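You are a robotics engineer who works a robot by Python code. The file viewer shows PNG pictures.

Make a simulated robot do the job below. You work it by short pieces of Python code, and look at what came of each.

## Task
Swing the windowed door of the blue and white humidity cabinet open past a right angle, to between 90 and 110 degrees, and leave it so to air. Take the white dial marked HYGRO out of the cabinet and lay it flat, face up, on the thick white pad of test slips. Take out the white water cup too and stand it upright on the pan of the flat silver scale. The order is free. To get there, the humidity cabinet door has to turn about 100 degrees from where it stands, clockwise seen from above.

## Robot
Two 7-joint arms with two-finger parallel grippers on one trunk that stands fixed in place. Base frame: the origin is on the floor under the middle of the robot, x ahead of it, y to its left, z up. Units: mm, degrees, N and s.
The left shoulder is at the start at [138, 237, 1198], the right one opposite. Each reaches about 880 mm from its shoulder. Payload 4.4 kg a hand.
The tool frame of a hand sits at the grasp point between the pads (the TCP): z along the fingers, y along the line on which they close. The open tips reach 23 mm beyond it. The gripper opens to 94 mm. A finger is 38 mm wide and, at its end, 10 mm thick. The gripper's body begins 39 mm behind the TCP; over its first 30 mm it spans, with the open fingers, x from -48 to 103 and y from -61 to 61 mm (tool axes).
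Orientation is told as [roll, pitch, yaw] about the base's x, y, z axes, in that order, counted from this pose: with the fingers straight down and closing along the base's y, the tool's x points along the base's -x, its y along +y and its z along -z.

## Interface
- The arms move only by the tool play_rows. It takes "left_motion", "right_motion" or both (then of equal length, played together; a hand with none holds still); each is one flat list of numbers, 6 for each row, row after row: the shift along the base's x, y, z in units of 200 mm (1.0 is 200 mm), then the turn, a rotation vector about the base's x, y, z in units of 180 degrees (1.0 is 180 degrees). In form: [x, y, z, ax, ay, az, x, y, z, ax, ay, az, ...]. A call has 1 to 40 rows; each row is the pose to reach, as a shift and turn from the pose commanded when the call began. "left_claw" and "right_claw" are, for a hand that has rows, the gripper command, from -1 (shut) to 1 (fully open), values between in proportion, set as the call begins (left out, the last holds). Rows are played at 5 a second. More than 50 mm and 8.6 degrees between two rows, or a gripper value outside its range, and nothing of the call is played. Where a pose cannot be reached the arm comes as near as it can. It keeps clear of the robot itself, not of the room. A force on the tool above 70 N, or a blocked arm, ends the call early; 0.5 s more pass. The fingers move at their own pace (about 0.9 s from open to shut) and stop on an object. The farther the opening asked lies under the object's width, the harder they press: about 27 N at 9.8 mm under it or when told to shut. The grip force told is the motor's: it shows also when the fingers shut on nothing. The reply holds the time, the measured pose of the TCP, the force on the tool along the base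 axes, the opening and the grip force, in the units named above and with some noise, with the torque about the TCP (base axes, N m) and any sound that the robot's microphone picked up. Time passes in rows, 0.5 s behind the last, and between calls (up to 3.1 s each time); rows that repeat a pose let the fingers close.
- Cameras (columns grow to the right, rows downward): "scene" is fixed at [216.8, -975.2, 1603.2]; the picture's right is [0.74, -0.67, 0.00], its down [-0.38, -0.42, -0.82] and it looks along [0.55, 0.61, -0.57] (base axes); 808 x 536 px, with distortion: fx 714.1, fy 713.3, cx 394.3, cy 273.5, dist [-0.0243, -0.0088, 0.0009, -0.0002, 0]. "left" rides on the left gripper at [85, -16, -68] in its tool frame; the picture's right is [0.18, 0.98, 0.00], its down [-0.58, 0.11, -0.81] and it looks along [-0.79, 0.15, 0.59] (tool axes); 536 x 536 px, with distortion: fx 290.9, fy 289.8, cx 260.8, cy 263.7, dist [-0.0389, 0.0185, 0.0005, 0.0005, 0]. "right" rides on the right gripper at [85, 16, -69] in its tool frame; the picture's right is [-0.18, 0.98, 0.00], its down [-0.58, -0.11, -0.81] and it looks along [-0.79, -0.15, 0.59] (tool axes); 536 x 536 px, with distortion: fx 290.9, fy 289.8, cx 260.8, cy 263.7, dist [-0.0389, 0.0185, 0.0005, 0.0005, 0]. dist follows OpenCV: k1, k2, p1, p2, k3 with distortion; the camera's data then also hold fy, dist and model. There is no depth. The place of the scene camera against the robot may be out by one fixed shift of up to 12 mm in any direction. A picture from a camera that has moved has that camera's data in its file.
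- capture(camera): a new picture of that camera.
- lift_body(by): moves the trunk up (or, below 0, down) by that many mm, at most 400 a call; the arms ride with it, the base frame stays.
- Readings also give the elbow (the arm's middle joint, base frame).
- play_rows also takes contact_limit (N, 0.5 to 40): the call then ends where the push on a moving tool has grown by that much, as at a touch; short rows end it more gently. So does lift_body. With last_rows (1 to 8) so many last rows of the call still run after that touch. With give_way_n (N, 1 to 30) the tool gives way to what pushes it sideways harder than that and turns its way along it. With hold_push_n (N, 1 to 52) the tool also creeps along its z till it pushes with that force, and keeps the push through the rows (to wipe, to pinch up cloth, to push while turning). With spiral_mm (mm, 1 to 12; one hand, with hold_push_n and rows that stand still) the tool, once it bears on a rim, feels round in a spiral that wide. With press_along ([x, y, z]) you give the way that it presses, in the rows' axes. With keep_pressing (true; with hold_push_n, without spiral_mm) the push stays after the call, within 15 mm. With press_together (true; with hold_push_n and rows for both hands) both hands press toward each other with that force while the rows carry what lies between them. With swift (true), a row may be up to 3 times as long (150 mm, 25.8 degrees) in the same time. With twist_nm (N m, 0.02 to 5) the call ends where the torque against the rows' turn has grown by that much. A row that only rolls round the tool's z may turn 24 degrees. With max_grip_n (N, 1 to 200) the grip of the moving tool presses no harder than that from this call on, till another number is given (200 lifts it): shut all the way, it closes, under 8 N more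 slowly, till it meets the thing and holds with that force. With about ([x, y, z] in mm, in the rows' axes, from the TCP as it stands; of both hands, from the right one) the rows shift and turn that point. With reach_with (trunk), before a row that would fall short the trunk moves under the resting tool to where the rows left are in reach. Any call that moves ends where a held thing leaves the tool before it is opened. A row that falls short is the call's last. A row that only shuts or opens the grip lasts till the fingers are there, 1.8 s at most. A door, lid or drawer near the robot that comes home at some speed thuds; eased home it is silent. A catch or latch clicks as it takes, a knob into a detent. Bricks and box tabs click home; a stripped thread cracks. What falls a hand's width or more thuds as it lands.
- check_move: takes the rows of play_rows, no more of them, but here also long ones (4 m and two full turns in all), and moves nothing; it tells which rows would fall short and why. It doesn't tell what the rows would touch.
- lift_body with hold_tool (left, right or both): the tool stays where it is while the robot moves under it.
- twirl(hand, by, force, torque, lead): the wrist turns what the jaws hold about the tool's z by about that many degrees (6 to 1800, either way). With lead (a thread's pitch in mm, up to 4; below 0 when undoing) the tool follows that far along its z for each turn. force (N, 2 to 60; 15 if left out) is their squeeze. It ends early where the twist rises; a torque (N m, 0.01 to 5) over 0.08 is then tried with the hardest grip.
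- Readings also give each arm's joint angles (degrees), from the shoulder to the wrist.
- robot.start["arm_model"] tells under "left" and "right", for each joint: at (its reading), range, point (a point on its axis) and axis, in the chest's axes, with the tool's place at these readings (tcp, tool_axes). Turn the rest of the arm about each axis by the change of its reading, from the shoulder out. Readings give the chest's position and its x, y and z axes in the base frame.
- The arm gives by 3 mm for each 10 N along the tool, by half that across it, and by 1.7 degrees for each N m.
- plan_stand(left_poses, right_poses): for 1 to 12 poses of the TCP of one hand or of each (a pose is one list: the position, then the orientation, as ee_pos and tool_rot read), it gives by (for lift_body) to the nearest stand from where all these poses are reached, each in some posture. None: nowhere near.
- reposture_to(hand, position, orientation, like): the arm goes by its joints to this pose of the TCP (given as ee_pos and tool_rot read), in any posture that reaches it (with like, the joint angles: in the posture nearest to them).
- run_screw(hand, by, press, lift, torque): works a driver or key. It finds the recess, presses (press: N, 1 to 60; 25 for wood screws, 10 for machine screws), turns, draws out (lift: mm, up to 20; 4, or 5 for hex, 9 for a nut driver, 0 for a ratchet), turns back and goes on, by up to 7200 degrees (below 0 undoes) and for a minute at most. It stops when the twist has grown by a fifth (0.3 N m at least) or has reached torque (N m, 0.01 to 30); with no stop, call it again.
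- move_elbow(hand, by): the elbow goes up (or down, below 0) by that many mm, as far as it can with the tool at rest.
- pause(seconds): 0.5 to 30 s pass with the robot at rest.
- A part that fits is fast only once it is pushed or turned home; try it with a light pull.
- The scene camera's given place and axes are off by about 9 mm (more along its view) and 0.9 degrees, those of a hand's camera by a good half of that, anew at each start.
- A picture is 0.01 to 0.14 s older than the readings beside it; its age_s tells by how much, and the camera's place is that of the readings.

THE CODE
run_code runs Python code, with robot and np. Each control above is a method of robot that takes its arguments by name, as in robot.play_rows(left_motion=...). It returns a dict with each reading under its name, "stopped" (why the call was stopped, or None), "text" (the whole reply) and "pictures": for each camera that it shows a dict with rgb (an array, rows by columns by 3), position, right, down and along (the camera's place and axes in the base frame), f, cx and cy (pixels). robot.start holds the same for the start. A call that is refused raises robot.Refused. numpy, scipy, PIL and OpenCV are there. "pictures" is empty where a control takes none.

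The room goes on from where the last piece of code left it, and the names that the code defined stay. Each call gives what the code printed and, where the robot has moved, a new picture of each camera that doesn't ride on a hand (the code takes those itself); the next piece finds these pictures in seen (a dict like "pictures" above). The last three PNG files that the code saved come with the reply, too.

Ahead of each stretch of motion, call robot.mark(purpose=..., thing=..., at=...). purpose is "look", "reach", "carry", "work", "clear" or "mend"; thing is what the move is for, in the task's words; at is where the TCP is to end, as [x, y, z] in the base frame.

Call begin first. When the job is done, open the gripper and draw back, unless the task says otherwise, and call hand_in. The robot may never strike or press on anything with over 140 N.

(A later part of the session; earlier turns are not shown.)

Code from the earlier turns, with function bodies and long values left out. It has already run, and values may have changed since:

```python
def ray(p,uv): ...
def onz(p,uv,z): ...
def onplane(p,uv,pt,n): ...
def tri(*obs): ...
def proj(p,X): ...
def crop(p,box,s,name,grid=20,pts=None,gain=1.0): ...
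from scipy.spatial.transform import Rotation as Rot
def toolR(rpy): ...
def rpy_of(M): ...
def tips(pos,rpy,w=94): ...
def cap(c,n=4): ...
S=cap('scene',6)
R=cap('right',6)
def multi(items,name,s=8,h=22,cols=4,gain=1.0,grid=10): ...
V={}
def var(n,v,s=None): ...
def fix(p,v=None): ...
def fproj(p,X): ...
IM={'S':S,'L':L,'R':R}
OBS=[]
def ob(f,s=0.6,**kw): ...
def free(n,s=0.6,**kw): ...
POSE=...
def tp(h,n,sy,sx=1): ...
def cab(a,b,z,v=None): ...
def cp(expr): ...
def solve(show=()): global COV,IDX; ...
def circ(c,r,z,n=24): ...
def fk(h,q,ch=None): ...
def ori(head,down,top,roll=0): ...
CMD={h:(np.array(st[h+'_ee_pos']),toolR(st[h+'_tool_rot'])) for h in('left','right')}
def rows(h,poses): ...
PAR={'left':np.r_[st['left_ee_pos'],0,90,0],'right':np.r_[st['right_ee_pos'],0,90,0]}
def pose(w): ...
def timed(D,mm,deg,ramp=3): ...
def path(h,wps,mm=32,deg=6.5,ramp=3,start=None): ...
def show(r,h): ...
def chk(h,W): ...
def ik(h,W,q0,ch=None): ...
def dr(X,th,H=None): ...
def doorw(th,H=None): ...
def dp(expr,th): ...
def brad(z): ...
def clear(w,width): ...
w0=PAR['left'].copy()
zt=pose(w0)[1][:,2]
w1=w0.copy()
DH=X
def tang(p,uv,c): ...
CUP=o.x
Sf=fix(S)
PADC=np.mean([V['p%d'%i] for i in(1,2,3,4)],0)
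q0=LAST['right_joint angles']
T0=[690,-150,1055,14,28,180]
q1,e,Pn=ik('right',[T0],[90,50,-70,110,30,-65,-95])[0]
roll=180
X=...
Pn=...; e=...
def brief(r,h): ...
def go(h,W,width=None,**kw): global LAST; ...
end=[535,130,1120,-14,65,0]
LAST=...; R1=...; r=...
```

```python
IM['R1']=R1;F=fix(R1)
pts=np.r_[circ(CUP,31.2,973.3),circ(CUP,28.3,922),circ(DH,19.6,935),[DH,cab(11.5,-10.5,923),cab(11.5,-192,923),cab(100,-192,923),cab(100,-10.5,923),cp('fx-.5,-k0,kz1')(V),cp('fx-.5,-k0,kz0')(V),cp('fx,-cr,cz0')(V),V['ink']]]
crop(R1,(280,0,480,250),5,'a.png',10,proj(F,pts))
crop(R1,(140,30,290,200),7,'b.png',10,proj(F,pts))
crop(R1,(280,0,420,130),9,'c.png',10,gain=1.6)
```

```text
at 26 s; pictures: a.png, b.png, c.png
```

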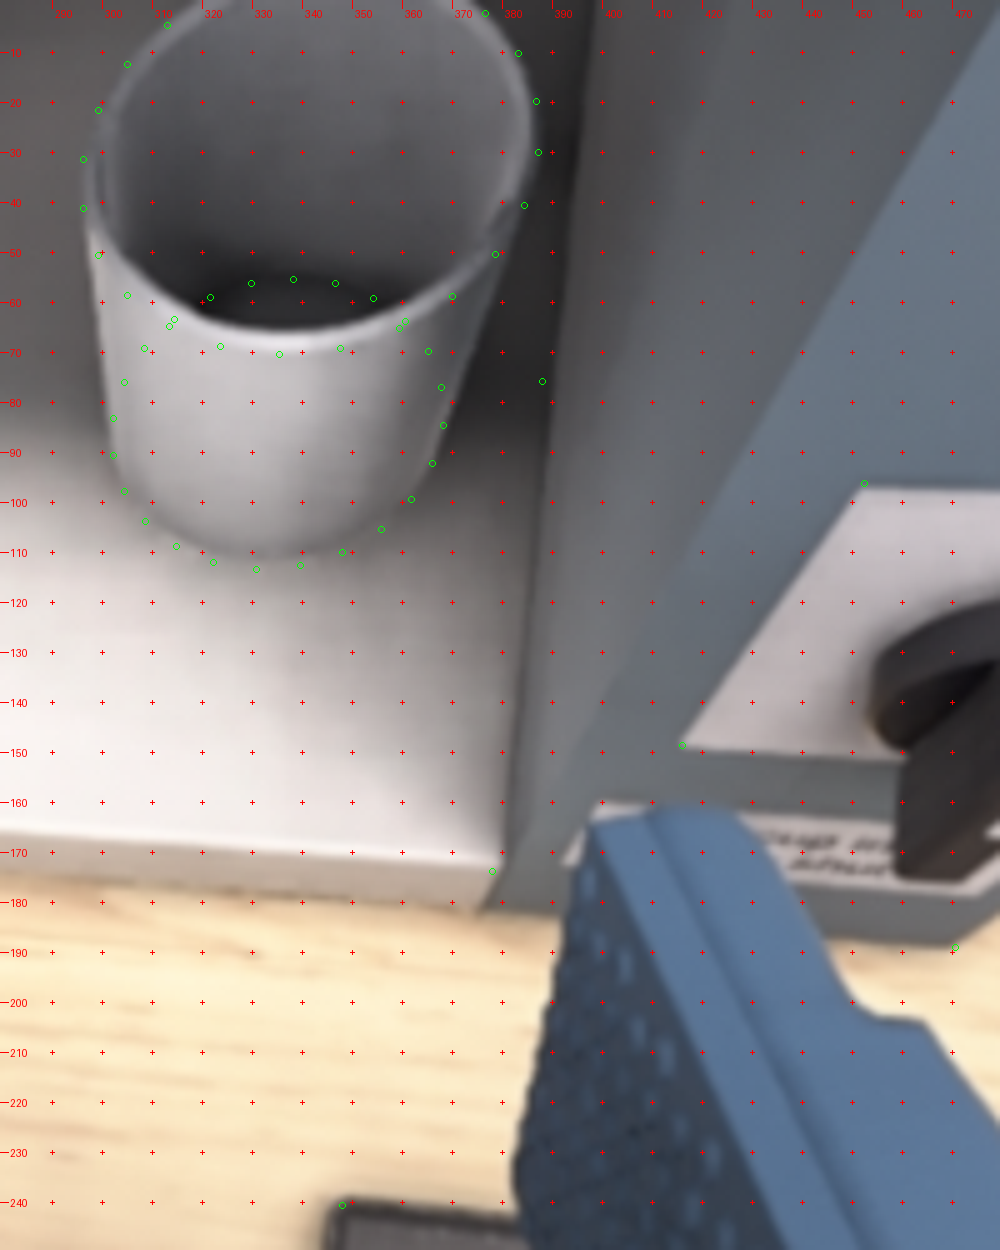

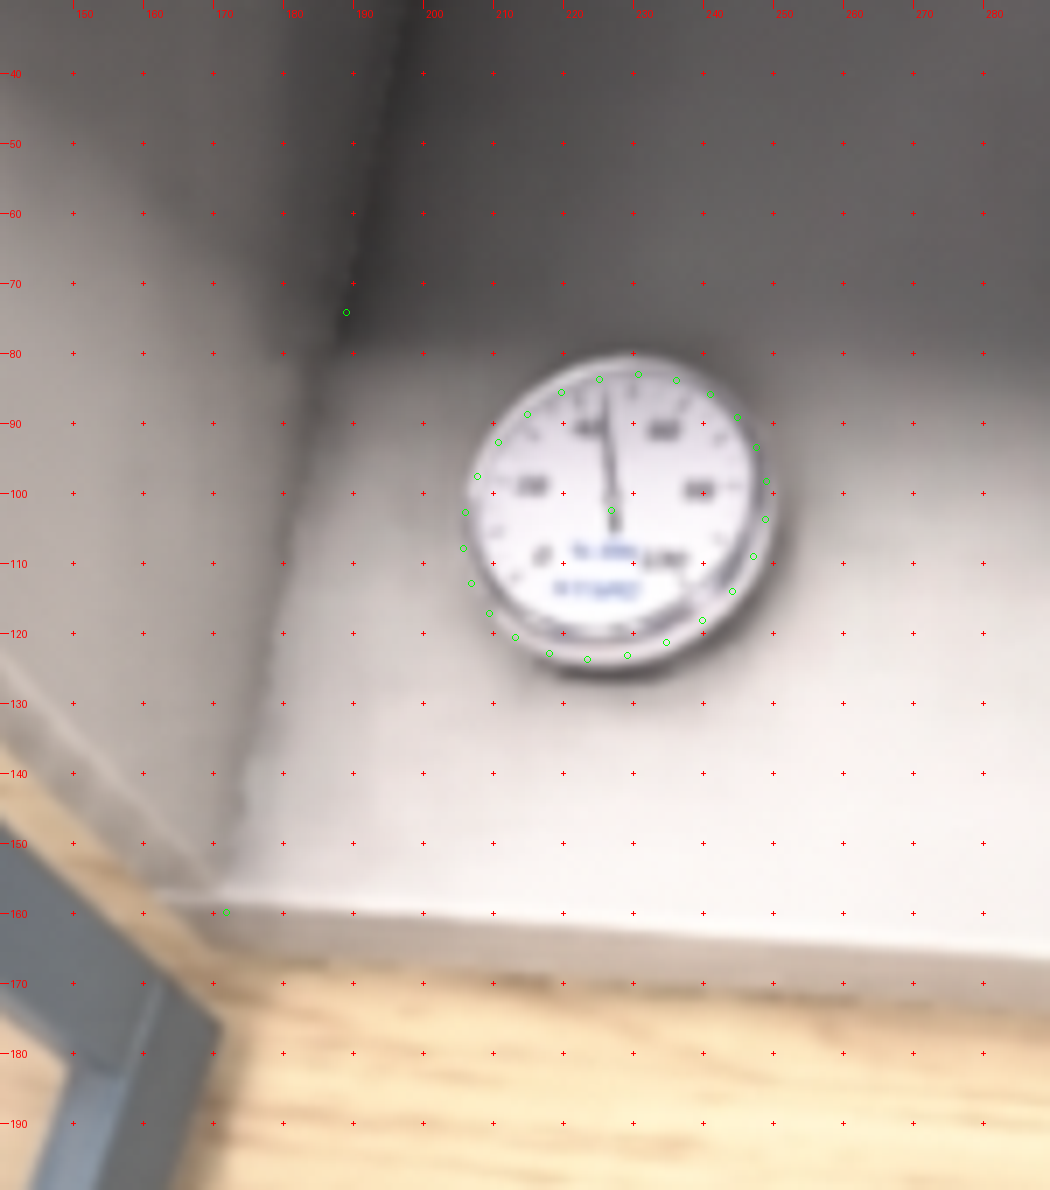

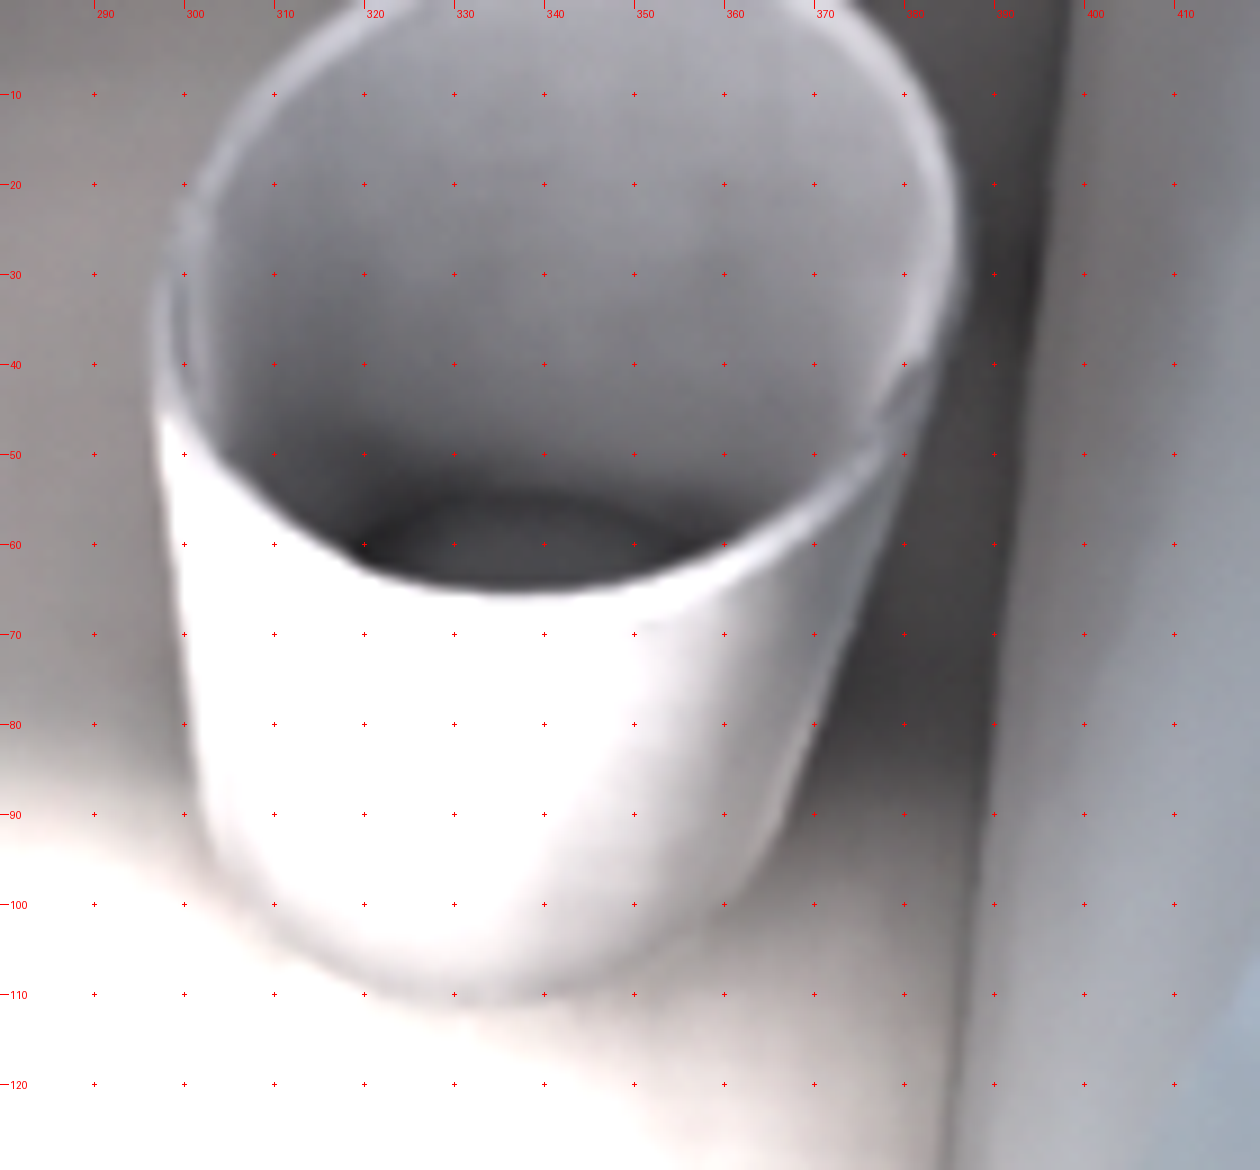

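```python
var('ir',193,100)
ob(cp('fx,-il,iz0'),.9,R1=(171,157.7));ob(cp('fx,-ir,iz0'),.9,R1=(379.8,172.8));ob(cp('fx,-ir,iz1'),.9,L5=(63,187),L4=(108,194))
ob(cp('fx-.5,-k0,kz1'),.9,R1=(451,97));ob(cp('fx-.5,-k0,kz0'),.9,R1=(415.5,148.8));ob(cp('fx,-cr,cz0'),.9,R1=(470.7,189));free('ink',1.2,R1=(346.3,239.5))
for i,uv,e in [(11,(392.7,50),'-ir'),(12,(385.5,120),'-ir'),(13,(188.5,70),'-il')]:
    var('hq%d'%i,80,100);ob(cp('hq%d,%s,iz0'%(i,e)),1,R1=uv)
free('hub',.9,L2=(529.8,28.8),L3=(408,35),L4=(252,17),S5=(316.7,230.3),R1=(227,100.5))
OBS[:]=[o for o in OBS if tuple(o[2]) not in[(140,190)]]
var('cup',[870,-164,30.6,973,27.5],50)
def rim(n,top=True):
    return lambda v:np.array([v['cup'][0]+v['cup'][2 if top else 4]*np.cos(v[n][0]),v['cup'][1]+v['cup'][2 if top else 4]*np.sin(v[n][0]),v['cup'][3] if top else v['iz0'][0]])
def addrim(k,uvs,top=True):
    for uv in uvs:
        Q=onz(fix(IM[k]),uv,973 if top else 923);n='an%d'%len(V);var(n,np.arctan2(Q[1]+164,Q[0]-870),1);ob(rim(n,top),.9,**{k:uv})
addrim('R1',[(296.7,35),(300,20),(307.5,9),(378,3.5),(386.7,25),(335,69.5),(360,63.5)])
addrim('R1',[(331,111.3),(310,104),(355,104.5),(365,93),(303,93)],False)
for k,uv,a in [('L1',(361.3,52),1.8),('L2',(376.5,88),1.8),('L3',(315.5,76.5),1.7),('L5',(92.7,36.5),-2.2),('L4',(142.3,45.5),-2.1)]:
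    n='an%d'%len(V);var(n,a,.15);ob(rim(n),.9,**{k:uv})
solve(['tright','rright','co','cyaw','fx','il','ir','iz0','iz1','cz0','hub','cup','p1','tip'])
def box(x,y,z,n=5):
    g=np.meshgrid(*[np.linspace(*a,n) for a in(x,y,z)]);return np.stack([a.ravel() for a in g],1)
def parts(width):
    i=width/2+1.3
    o={}
    for s,nm in((1,'R'),(-1,'L')):
        o['tip'+nm]=box((-19,19),(s*i,s*(i+9)),(5,23));o['fing'+nm]=box((-19,19),(s*i,s*(i+11)),(-30,5));o['mount'+nm]=box((-21,21),(s*i,s*(i+13)),(-52,-30))
    o['plate']=box((-26,26),(-49,49),(-61,-39));o['body']=box((-33,33),(-49,49),(-105,-61));o['box']=box((-50,-30),(-20,20),(-95,-58));o['cam']=box((70,112),(0,32),(-100,-55));o['wrist']=box((-55,55),(-42,42),(-200,-105))
    return o
def clr(w,width):
    p,M=pose(w);xf=cab(V['fx'][0],0,0)[0];yl=cab(80,-V['il'][0],0)[1];yr=cab(80,-V['ir'][0],0)[1];o={}
    for k,B in parts(width).items():
        Q=B@M.T+p;dx=np.maximum(xf-Q[:,0],0)
        def d(a): return np.where(dx>0,np.hypot(dx,np.maximum(a,0)),a).min()
        c=V['cup'];rr=np.linalg.norm(Q[:,:2]-c[:2],axis=1)-np.interp(Q[:,2],[V['iz0'][0],c[3]],[c[4],c[2]])
        for nm,val in dict(left=d(yl-Q[:,1]),right=d(Q[:,1]-yr),floor=d(Q[:,2]-V['iz0'][0]),top=d(V['iz1'][0]-Q[:,2]),cup=np.where(Q[:,2]>c[3],np.hypot(np.maximum(rr,0),Q[:,2]-c[3]),rr).min()).items():
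            if nm not in o or val<o[nm][0]: o[nm]=(round(float(val),1),k)
    return o
def dialgrasp(h,a,gap=2.5,back=0):
    M=ori(h,a,0,180);corner=M@[-19,0,23];f=np.array([np.cos(np.radians(h)),np.sin(np.radians(h)),0])
    return np.r_[np.r_[V['hub'][:2],V['iz0'][0]+gap]+f*back-corner,h,a,180]
for h in(10,15,20):
    for a in(28,35,42): w=dialgrasp(h,a,back=4);print(w,clr(w,52))
```

```text
rms 0.47211814390877416 []
tright [-1.7  -4.53  5.74] +- [0.22 0.48 0.32]
rright [-0.27 -0.02  0.08] +- [0.07 0.05 0.07]
co [777.74 -16.03] +- [0.34 0.42]
cyaw [-0.02] +- [0.12]
fx [11.85] +- [0.44]
il [10.19] +- [0.87]
ir [192.97] +- [0.6]
iz0 [924.28] +- [0.78]
iz1 [1122.51] +- [0.75]
cz0 [907.56] +- [0.92]
hub [839.65 -74.76 936.26] +- [0.85 0.54 0.53]
cup [ 869.94 -163.99   30.91  973.63   28.35] +- [0.73 0.3  0.26 0.46 0.52]
p1 [ 613.72 -434.68  910.19] +- [0.98 0.85 1.03]
tip [18.54 48.3  22.24] +- [0.2  0.22 0.51]
[832.38 -76.04 954.36  10.    28.   180.  ] {'left': (5.4, 'plate'), 'right': (74.5, 'plate'), 'floor': (2.5, 'tipR'), 'top': (22.3, 'cam'), 'cup': (24.8, 'fingR')}
[835.77 -75.44 955.54  10.    35.   180.  ] {'left': (3.9, 'plate'), 'right': (74.5, 'body'), 'floor': (2.5, 'tipR'), 'top': (17.9, 'cam'), 'cup': (24.3, 'fingR')}
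[839.28 -74.82 956.29  10.    42.   180.  ] {'left': (2.3, 'plate'), 'right': (74.5, 'body'), 'floor': (2.5, 'tipR'), 'top': (16.1, 'cam'), 'cup': (24.2, 'fingR')}
[832.52 -76.67 954.36  15.    28.   180.  ] {'left': (7.8, 'tipL'), 'right': (67.7, 'body'), 'floor': (2.5, 'tipR'), 'top': (22.3, 'cam'), 'cup': (25.1, 'fingR')}
[835.85 -75.78 955.54  15.    35.   180.  ] {'left': (6.6, 'plate'), 'right': (67.8, 'body'), 'floor': (2.5, 'tipR'), 'top': (17.9, 'cam'), 'cup': (24.9, 'fingR')}
[839.29 -74.86 956.29  15.    42.   180.  ] {'left': (4.3, 'plate'), 'right': (67.7, 'body'), 'floor': (2.5, 'tipR'), 'top': (16.1, 'cam'), 'cup': (25.0, 'fingR')}
[832.71 -77.29 954.36  20.    28.   180.  ] {'left': (6.9, 'tipL'), 'right': (60.1, 'body'), 'floor': (2.5, 'tipR'), 'top': (22.3, 'cam'), 'cup': (25.0, 'fingR')}
[835.95 -76.11 955.54  20.    35.   180.  ] {'left': (5.6, 'tipL'), 'right': (60.1, 'body'), 'floor': (2.5, 'tipR'), 'top': (17.9, 'cam'), 'cup': (25.3, 'fingR')}
[839.3  -74.89 956.29  20.    42.   180.  ] {'left': (4.3, 'tipL'), 'right': (60.1, 'body'), 'floor': (2.5, 'tipR'), 'top': (16.1, 'cam'), 'cup': (23.6, 'plate')}
at 26 s; pictures: none, as the robot has not moved
```

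```python
G=dialgrasp(15,28,2.3,5);f=np.r_[np.cos(np.radians(15)),np.sin(np.radians(15)),0,0,0,0];up=np.r_[0,0,1,0,0,0]
W=path('right',[G-f*90+up*28,G-f*36+up*7],mm=26)
for w in W: print(w,clr(w,52))
c=chk('right',W);print(c)
if c.startswith('every'):
    robot.mark(purpose='reach',thing='white dial marked HYGRO',at=[float(x) for x in G[:3]])
    r=go('right',W,50)
    R2=cap('right');IM['R2']=R2;F=fix(R2);POSE['R2']=(np.array(r['right_ee_pos']),toolR(r['right_tool_rot']))
    def ov(): 
        c=V['cup'];return np.r_[circ(c,c[2],c[3]),circ(c,c[4],V['iz0'][0]),circ(V['hub'],19.6,935),[V['hub']],[cab(a,-V[k][0],V['iz0'][0]) for k in('il','ir') for a in(V['fx'][0],50,100,150)]]
    crop(R2,(0,0,536,400),3,'a.png',20,proj(F,ov()))
```

```text
[ 691.27 -147.48 1051.39   14.06   28.    180.  ] {'left': (111.5, 'tipL'), 'right': (69.7, 'tipR'), 'floor': (126.7, 'tipR'), 'top': (86.6, 'cam'), 'cup': (137.3, 'tipR')}
[ 695.2  -140.87 1041.89   14.23   28.    180.  ] {'left': (104.1, 'tipL'), 'right': (69.8, 'tipR'), 'floor': (116.8, 'tipR'), 'top': (82.6, 'cam'), 'cup': (128.9, 'tipR')}
[ 703.19 -130.49 1026.96   14.48   28.    180.  ] {'left': (91.3, 'tipL'), 'right': (70.5, 'tipR'), 'floor': (100.2, 'tipR'), 'top': (74.5, 'cam'), 'cup': (114.8, 'tipR')}
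[ 714.84 -119.26 1010.75   14.73   28.    180.  ] {'left': (75.2, 'tipL'), 'right': (72.4, 'tipR'), 'floor': (80.2, 'tipR'), 'top': (62.7, 'cam'), 'cup': (97.9, 'tipR')}
[ 729.   -109.06  995.92   14.92   28.    180.  ] {'left': (57.9, 'tipL'), 'right': (76.0, 'tipR'), 'floor': (59.7, 'tipR'), 'top': (48.5, 'cam'), 'cup': (81.1, 'tipR')}
[ 745.55 -100.16  982.83   15.     28.    180.  ] {'left': (40.2, 'tipL'), 'right': (76.8, 'plate'), 'floor': (39.0, 'tipR'), 'top': (35.2, 'cam'), 'cup': (64.9, 'tipR')}
[764.67 -93.15 972.4   15.    28.   180.  ] {'left': (25.0, 'tipL'), 'right': (71.3, 'plate'), 'floor': (21.0, 'tipR'), 'top': (28.4, 'cam'), 'cup': (49.7, 'tipR')}
[782.76 -88.61 965.59  15.    28.   180.  ] {'left': (19.7, 'tipL'), 'right': (69.1, 'plate'), 'floor': (13.7, 'tipR'), 'top': (25.7, 'cam'), 'cup': (38.1, 'tipR')}
[794.31 -86.43 962.25  15.    28.   180.  ] {'left': (17.6, 'tipL'), 'right': (68.2, 'plate'), 'floor': (10.4, 'tipL'), 'top': (23.0, 'cam'), 'cup': (32.2, 'tipR')}
[798.71 -85.73 961.16  15.    28.   180.  ] {'left': (16.9, 'tipL'), 'right': (67.7, 'plate'), 'floor': (9.3, 'tipL'), 'top': (22.1, 'cam'), 'cup': (30.3, 'tipR')}
every row is in reach
t: 28.7 | right_ee_pos: [799.1, -86.8, 959.3] | right_tool_rot: [0.0, 61.8, -165.4] | right_force: [0.5, -0.3, -0.3] | right_ft_torque: [-0.03, 0.02, 0.03] | right_grip_width: 49.9 | right_finger_force: 0.0 | right_joint angles: [81.1, 46.0, -75.4, 88.6, 17.0, -45.5, -101.7] | right_elbow: [465.6, -395.3, 1112.0] | chest position: [91.3, -0.0, 1184.4]
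  stopped None aim [798.71 -85.73 961.16  15.    28.   180.  ] [   0.   62. -165.]
at 29 s; pictures: scene, a.png
```

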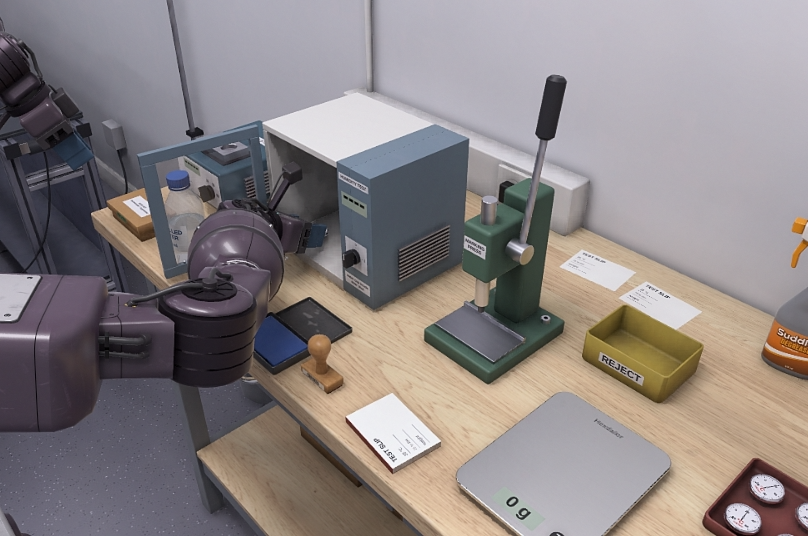

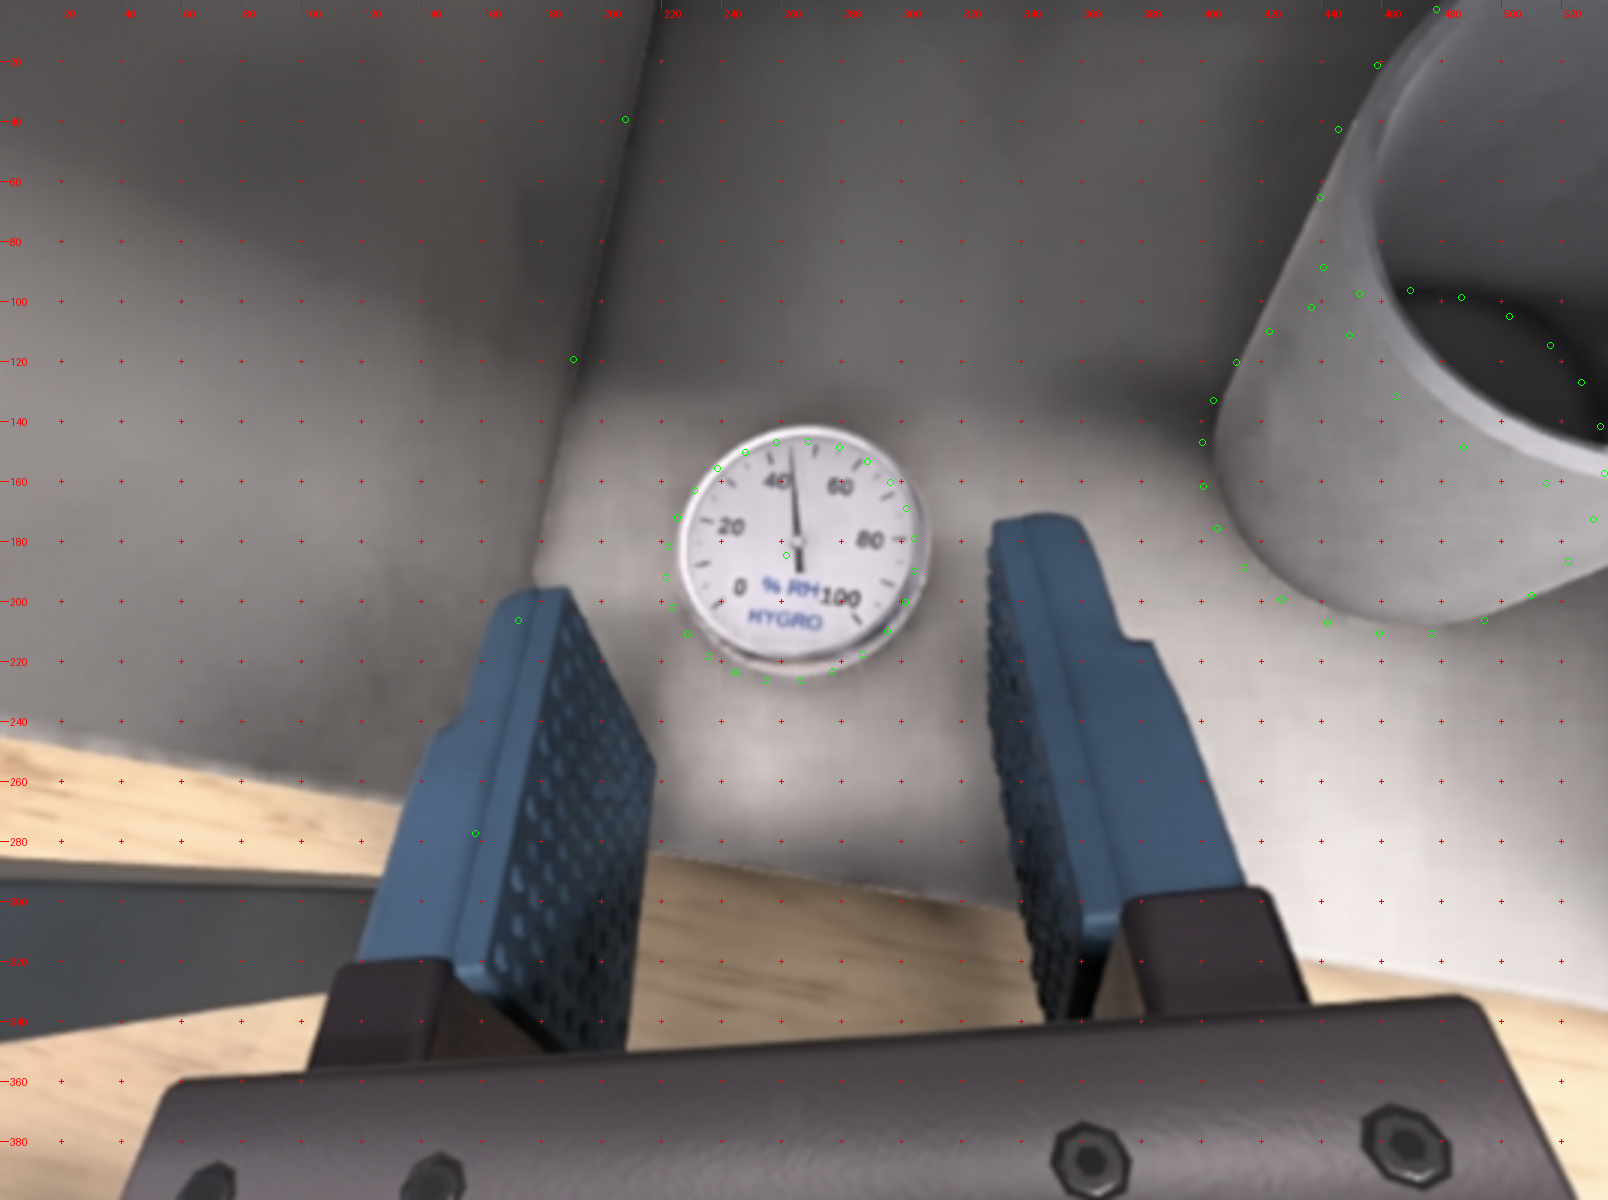

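```python
def camT(p): return np.array(p['position']),np.stack([p['right'],p['down'],p['along']],1)
cp0,cR0=camT(R);tp0,tR0=POSE['R'];RC=tR0.T@cR0;PC=tR0.T@(cp0-tp0)
def tcp_from(p):
    c,A=camT(p);M=A@RC.T;return c-M@PC,M
t,M=tcp_from(R2);print(t,rpy_of(M),PC)
free('hub',1.2,R2=(265.5,180))
addrim('R2',[(447,72),(452,43),(470,12),(458,106),(490,139),(530,157)])
addrim('R2',[(404,150),(412,177),(435,199),(467,208),(495,204.5)],False)
for i,uv,e in [(14,(214.5,20),'-il'),(15,(189,140),'-il')]:
    var('hq%d'%i,80,100);ob(cp('hq%d,%s,iz0'%(i,e)),1.2,R2=uv)
for i,uv in [(16,(220,284.5)),(17,(520,333.5))]:
    var('hq%d'%i,80,100);ob(cp('fx,-hq%d,iz0'%i),1.2,R2=uv)
solve(['tright','rright','co','cyaw','fx','il','ir','iz0','iz1','cz0','hub','cup','p1','tip'])
F=fix(R2);print(onz(F,(265.5,180),V['hub'][2]))
print(proj(F,[t+M@np.array([sx*18.6,sy*26.3,22.5]) for sy in(-1,1) for sx in(1,-1)]))
```

```text
[801.35 -86.53 958.3 ] [  -0.56   61.81 -165.89] [ 86.43  15.55 -69.4 ]
rms 0.6432521158443602 [('R1', (np.float64(335.0), np.float64(69.5)), array([ 0.1, -2.4])), ('L2', (np.float64(376.5), np.float64(88.0)), array([-2.7,  0.6])), ('R2', (np.float64(520.0), np.float64(333.5)), array([-0.3,  3. ]))]
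tright [-2.06 -3.74  6.34] +- [0.22 0.47 0.28]
rright [-0.1   0.08  0.22] +- [0.06 0.05 0.07]
co [778.12 -16.36] +- [0.34 0.4 ]
cyaw [-0.24] +- [0.11]
fx [11.91] +- [0.41]
il [10.99] +- [0.71]
ir [192.66] +- [0.58]
iz0 [924.93] +- [0.65]
iz1 [1122.51] +- [0.72]
cz0 [907.87] +- [0.94]
hub [840.23 -75.36 936.77] +- [0.73 0.44 0.48]
cup [ 869.71 -164.96   30.33  974.52   27.79] +- [0.54 0.27 0.17 0.37 0.33]
p1 [ 613.36 -433.7   910.03] +- [0.97 0.81 1.04]
tip [18.37 47.9  21.59] +- [0.2  0.21 0.54]
[841.25 -76.28 936.77]
[[187.92 192.47]
 [217.56 252.98]
 [331.74 170.71]
 [330.77 239.62]]
at 29 s; pictures: none, as the robot has not moved
```

```python
RD={'L':([633.0,58.8,1179.6],[0,-.1,0]),'L1':([687.9,-192.8,1053.0],[0.2,-69.8,-5.1]),'L2':([741.9,-196.9,1032.6],[-0.1,-69.9,-4.7]),'L3':([653.5,-156.9,1032.4],[0.8,-69.9,-8.5]),'L4':([587.0,-18.1,1030.8],[1.7,-70.0,-12.6]),'L5':([594.8,40.3,1032.7],[2.2,-70.0,-14.4]),'R':([409.2,-337.9,1191.9],[0,0,-.1]),'R1':([690.1,-150.3,1054.3],[0.2,61.7,-166.1]),'R2':([799.1,-86.8,959.3],[0.0,61.8,-165.4])}
for k,(p,o) in RD.items():
    M=toolR(o);c,A=camT(IM[k]);print(k,M.T@(c-p),Rot.from_matrix(M.T@A).as_euler('zyx',degrees=True))
for i in range(3): print(robot.capture(camera='right')['pictures']['right']['position'])
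multi([(R2,(188,195)),(R2,(218,255)),(R2,(331,173)),(R2,(330,240))],'a.png',gain=1.5)
```

```text
L [ 85.48 -16.6  -68.05] [ 72.39 -52.3  -13.98]
L1 [ 84.68 -17.46 -67.46] [ 72.35 -52.51 -14.08]
L2 [ 86.03 -16.56 -68.34] [ 72.49 -52.33 -13.88]
L3 [ 84.74 -17.96 -67.12] [ 72.44 -52.55 -14.09]
L4 [ 84.9  -17.27 -68.32] [ 72.58 -52.58 -13.91]
L5 [ 84.95 -17.83 -67.19] [ 72.5  -52.48 -14.16]
R [ 86.43  15.55 -69.4 ] [107.13 -52.52  13.78]
R1 [ 85.37  15.71 -68.98] [107.62 -52.21  14.28]
R2 [ 86.53  16.36 -66.95] [107.5  -52.46  14.2 ]
[ 785.7 -107.2 1067.2]
[ 785.7 -107.2 1067.2]
[ 785.7 -107.2 1067.2]
at 29 s; pictures: a.png
```

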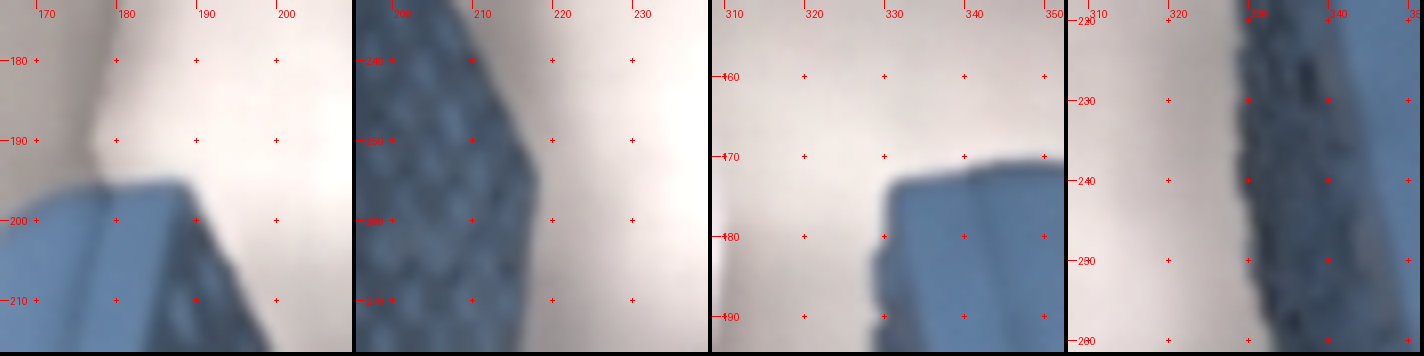

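```python
G=np.array([833.2,-77.0,956.6,15,28,180])
robot.mark(purpose='reach',thing='white dial marked HYGRO',at=[float(x) for x in G[:3]])
r=go('right',path('right',[G],mm=10,ramp=2),contact_limit=6)
R3=cap('right');crop(R3,(0,0,536,400),3,'a.png',20)
if not r['stopped']:
    r=go('right',[G],0,max_grip_n=12)
    R4=cap('right');crop(R4,(0,0,536,400),3,'b.png',20)
    S6=cap('scene');crop(S6,(250,150,380,300),7,'c.png',10,gain=1.4)
```

```text
t: 30.6 | right_ee_pos: [833.5, -76.0, 955.4] | right_tool_rot: [0.0, 61.8, -165.2] | right_force: [-0.7, 0.3, 1.0] | right_ft_torque: [0.0, 0.02, 0.01] | right_grip_width: 49.9 | right_finger_force: 0.1 | right_joint angles: [83.0, 42.0, -76.2, 79.8, 19.4, -41.2, -104.0] | right_elbow: [478.9, -374.8, 1111.6] | chest position: [91.3, 0.1, 1184.4]
  stopped None aim [833.2 -77.  956.6  15.   28.  180. ] [   0.   62. -165.]
t: 32.2 | right_ee_pos: [833.5, -76.0, 955.4] | right_tool_rot: [0.0, 61.8, -165.2] | right_force: [0.5, -0.9, 0.2] | right_mean force: [-0.13, -0.16, 0.16] | right_ft_torque: [-0.03, -0.03, 0.02] | right_grip_width: 38.4 | right_finger_force: 10.6 | right_joint angles: [83.0, 42.0, -76.2, 79.8, 19.4, -41.2, -104.0] | right_elbow: [478.9, -374.8, 1111.6] | chest position: [91.3, -0.0, 1184.4]
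  stopped None aim [833.2 -77.  956.6  15.   28.  180. ] [   0.   62. -165.]
at 32 s; pictures: scene, a.png, b.png, c.png
```

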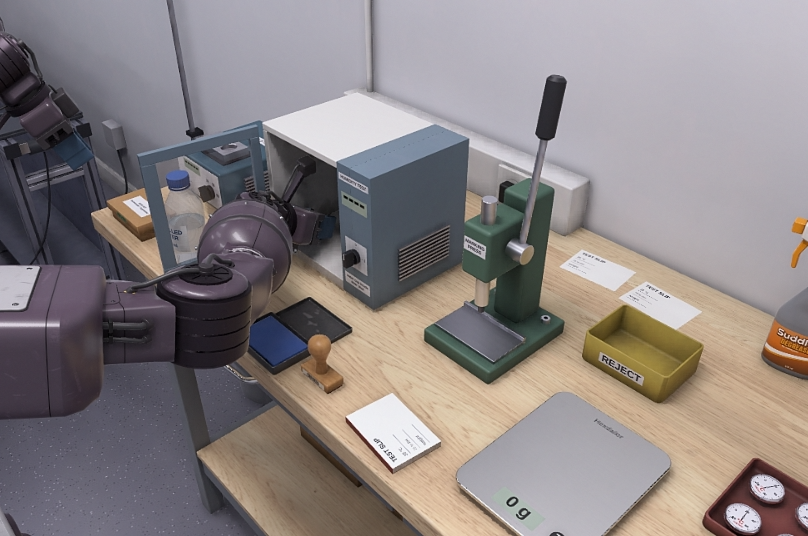

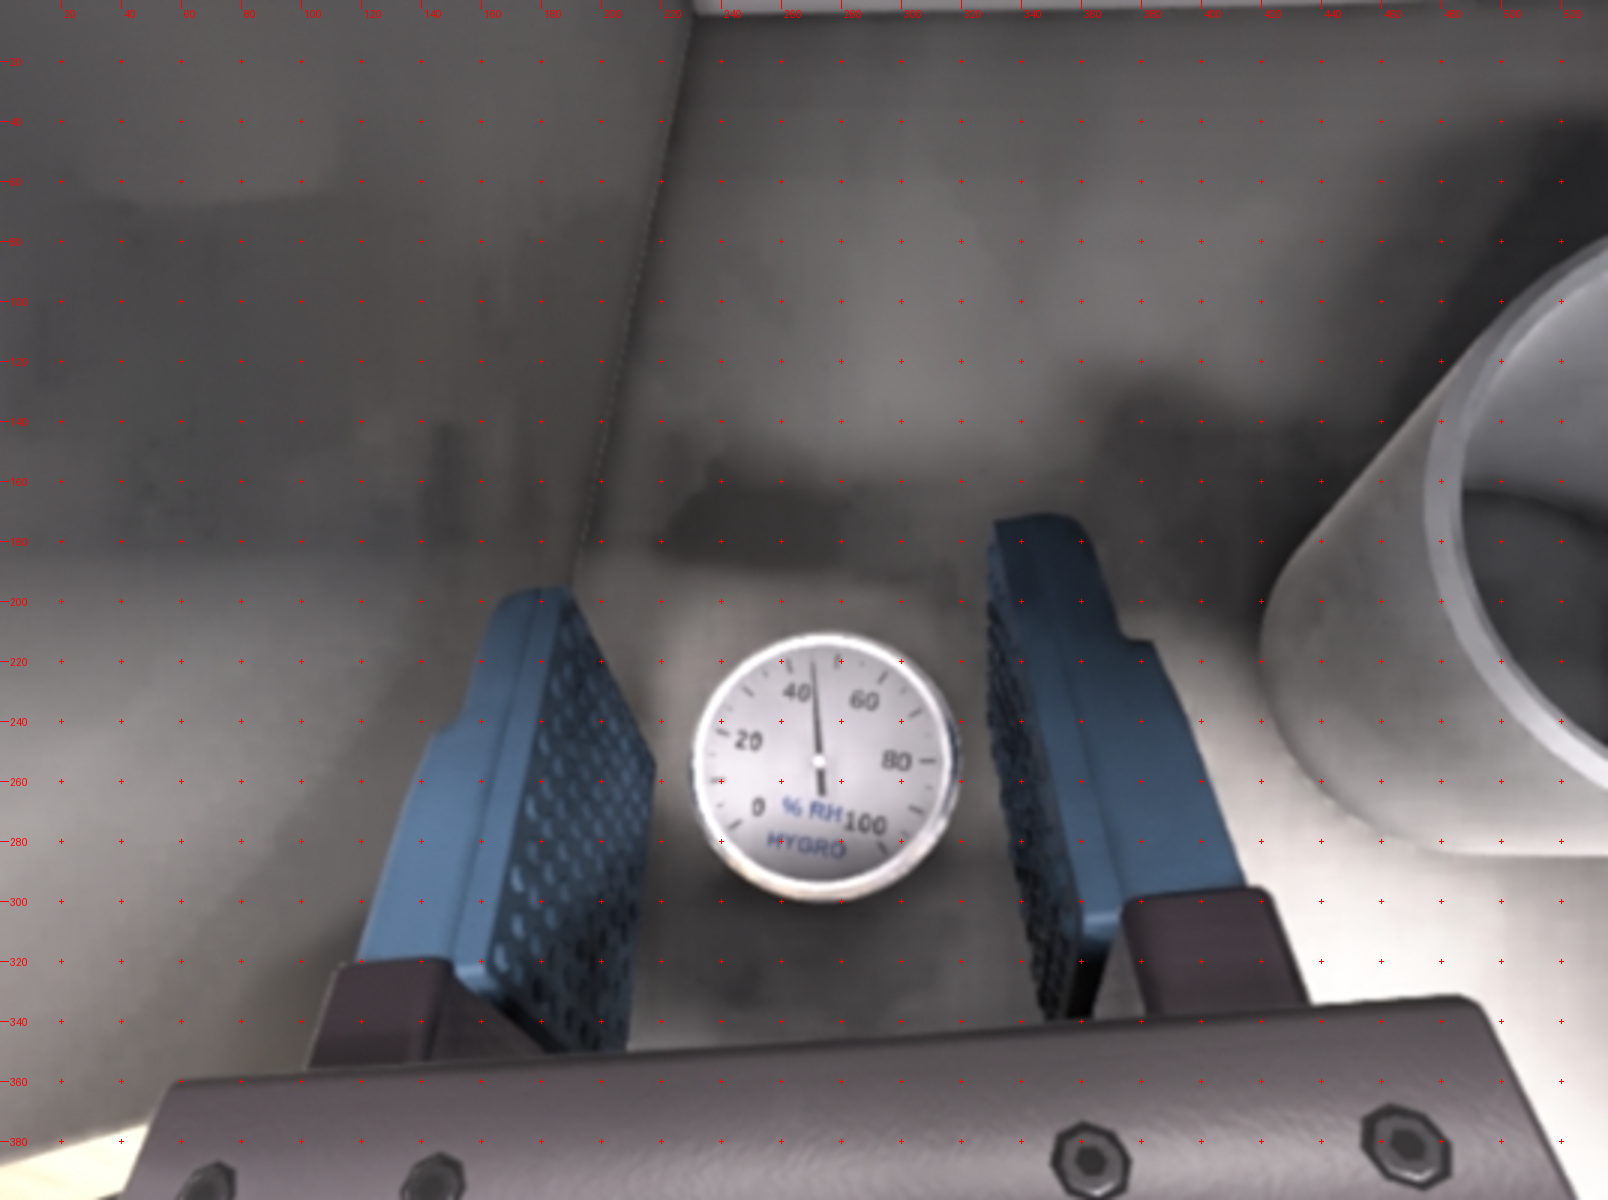

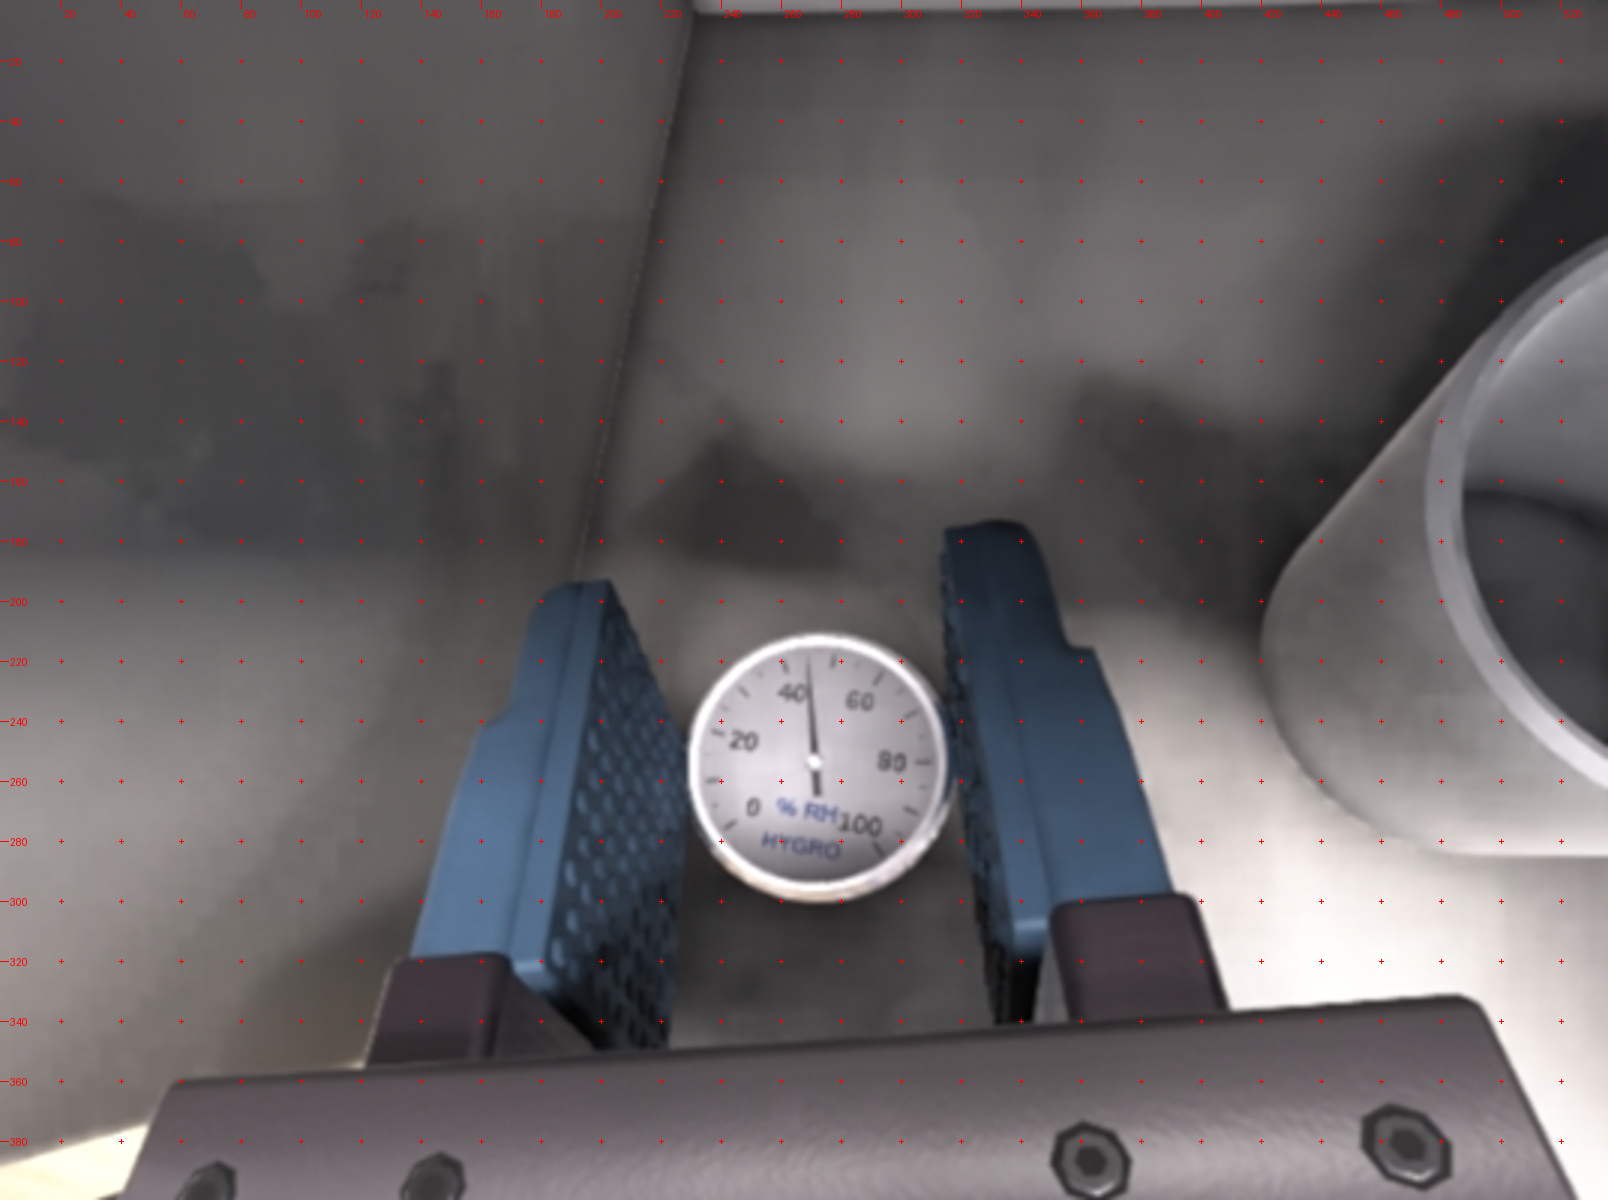

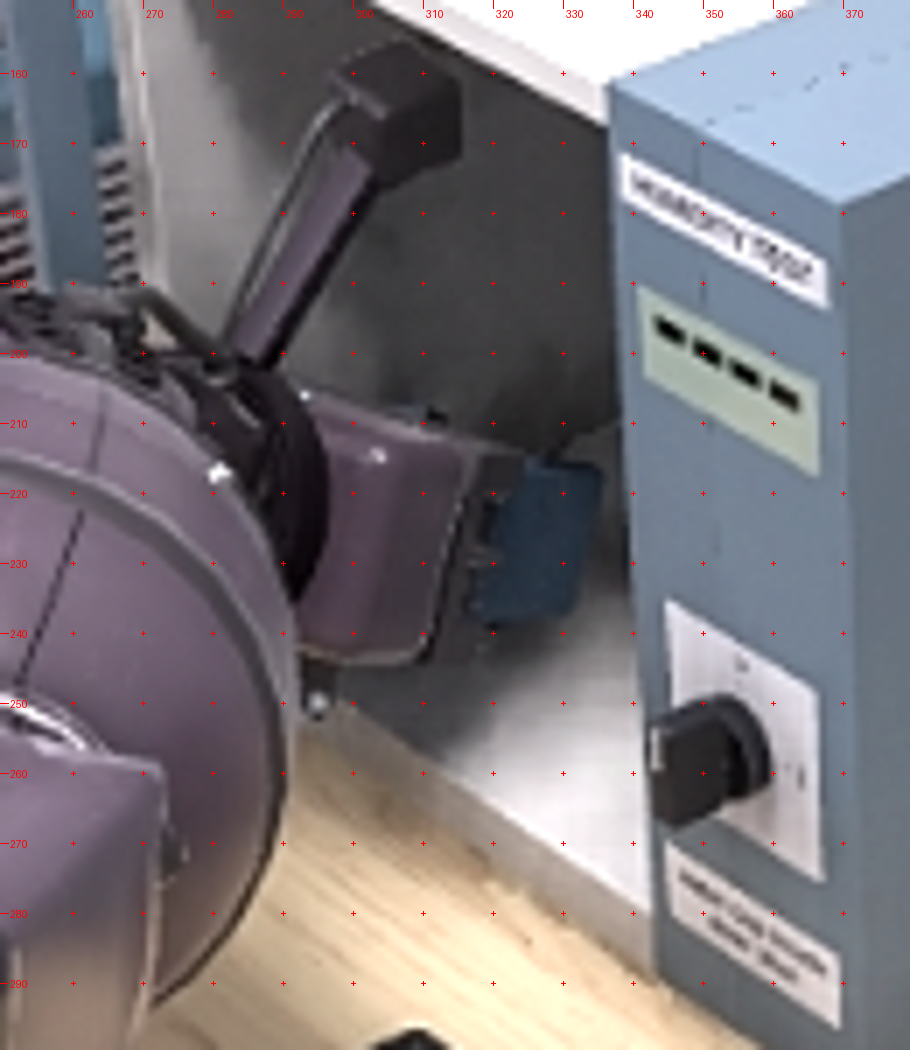

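```python
PADC=np.mean([V['p%d'%i] for i in(1,2,3,4)],0)
PL=np.r_[PADC[0]-6.5,PADC[1]+.5,PADC[2]+31.5,-5,28,180];print(PL)
robot.mark(purpose='carry',thing='white dial marked HYGRO',at=[float(x) for x in PL[:3]])
W=path('right',[[829,-78.5,965,15,28,180],[790,-91,969,15,28,180],[745,-112,977,15,28,180]],mm=18,ramp=3)
print(W[:4])
r=go('right',W)
R5=cap('right');crop(R5,(0,0,536,400),3,'a.png',20,proj(fix(R5),ov()))
```

```text
[ 637.89 -489.36  941.54   -5.     28.    180.  ]
[[832.16 -77.38 959.67  15.    28.   180.  ]
 [826.93 -79.19 965.64  15.    28.   180.  ]
 [813.5  -83.3  967.33  15.    28.   180.  ]
 [797.94 -88.19 968.25  15.    28.   180.  ]]
t: 34.3 | right_ee_pos: [745.6, -111.7, 977.6] | right_tool_rot: [-0.2, 61.8, -165.3] | right_force: [-0.1, -0.2, -0.9] | right_ft_torque: [0.02, -0.02, 0.01] | right_grip_width: 38.4 | right_finger_force: 10.4 | right_joint angles: [78.9, 54.0, -74.4, 103.0, 15.6, -51.3, -99.1] | right_elbow: [444.9, -446.2, 1124.8] | chest position: [91.2, -0.1, 1184.4]
  stopped None aim [ 745. -112.  977.   15.   28.  180.] [   0.   62. -165.]
at 34 s; pictures: scene, a.png
```

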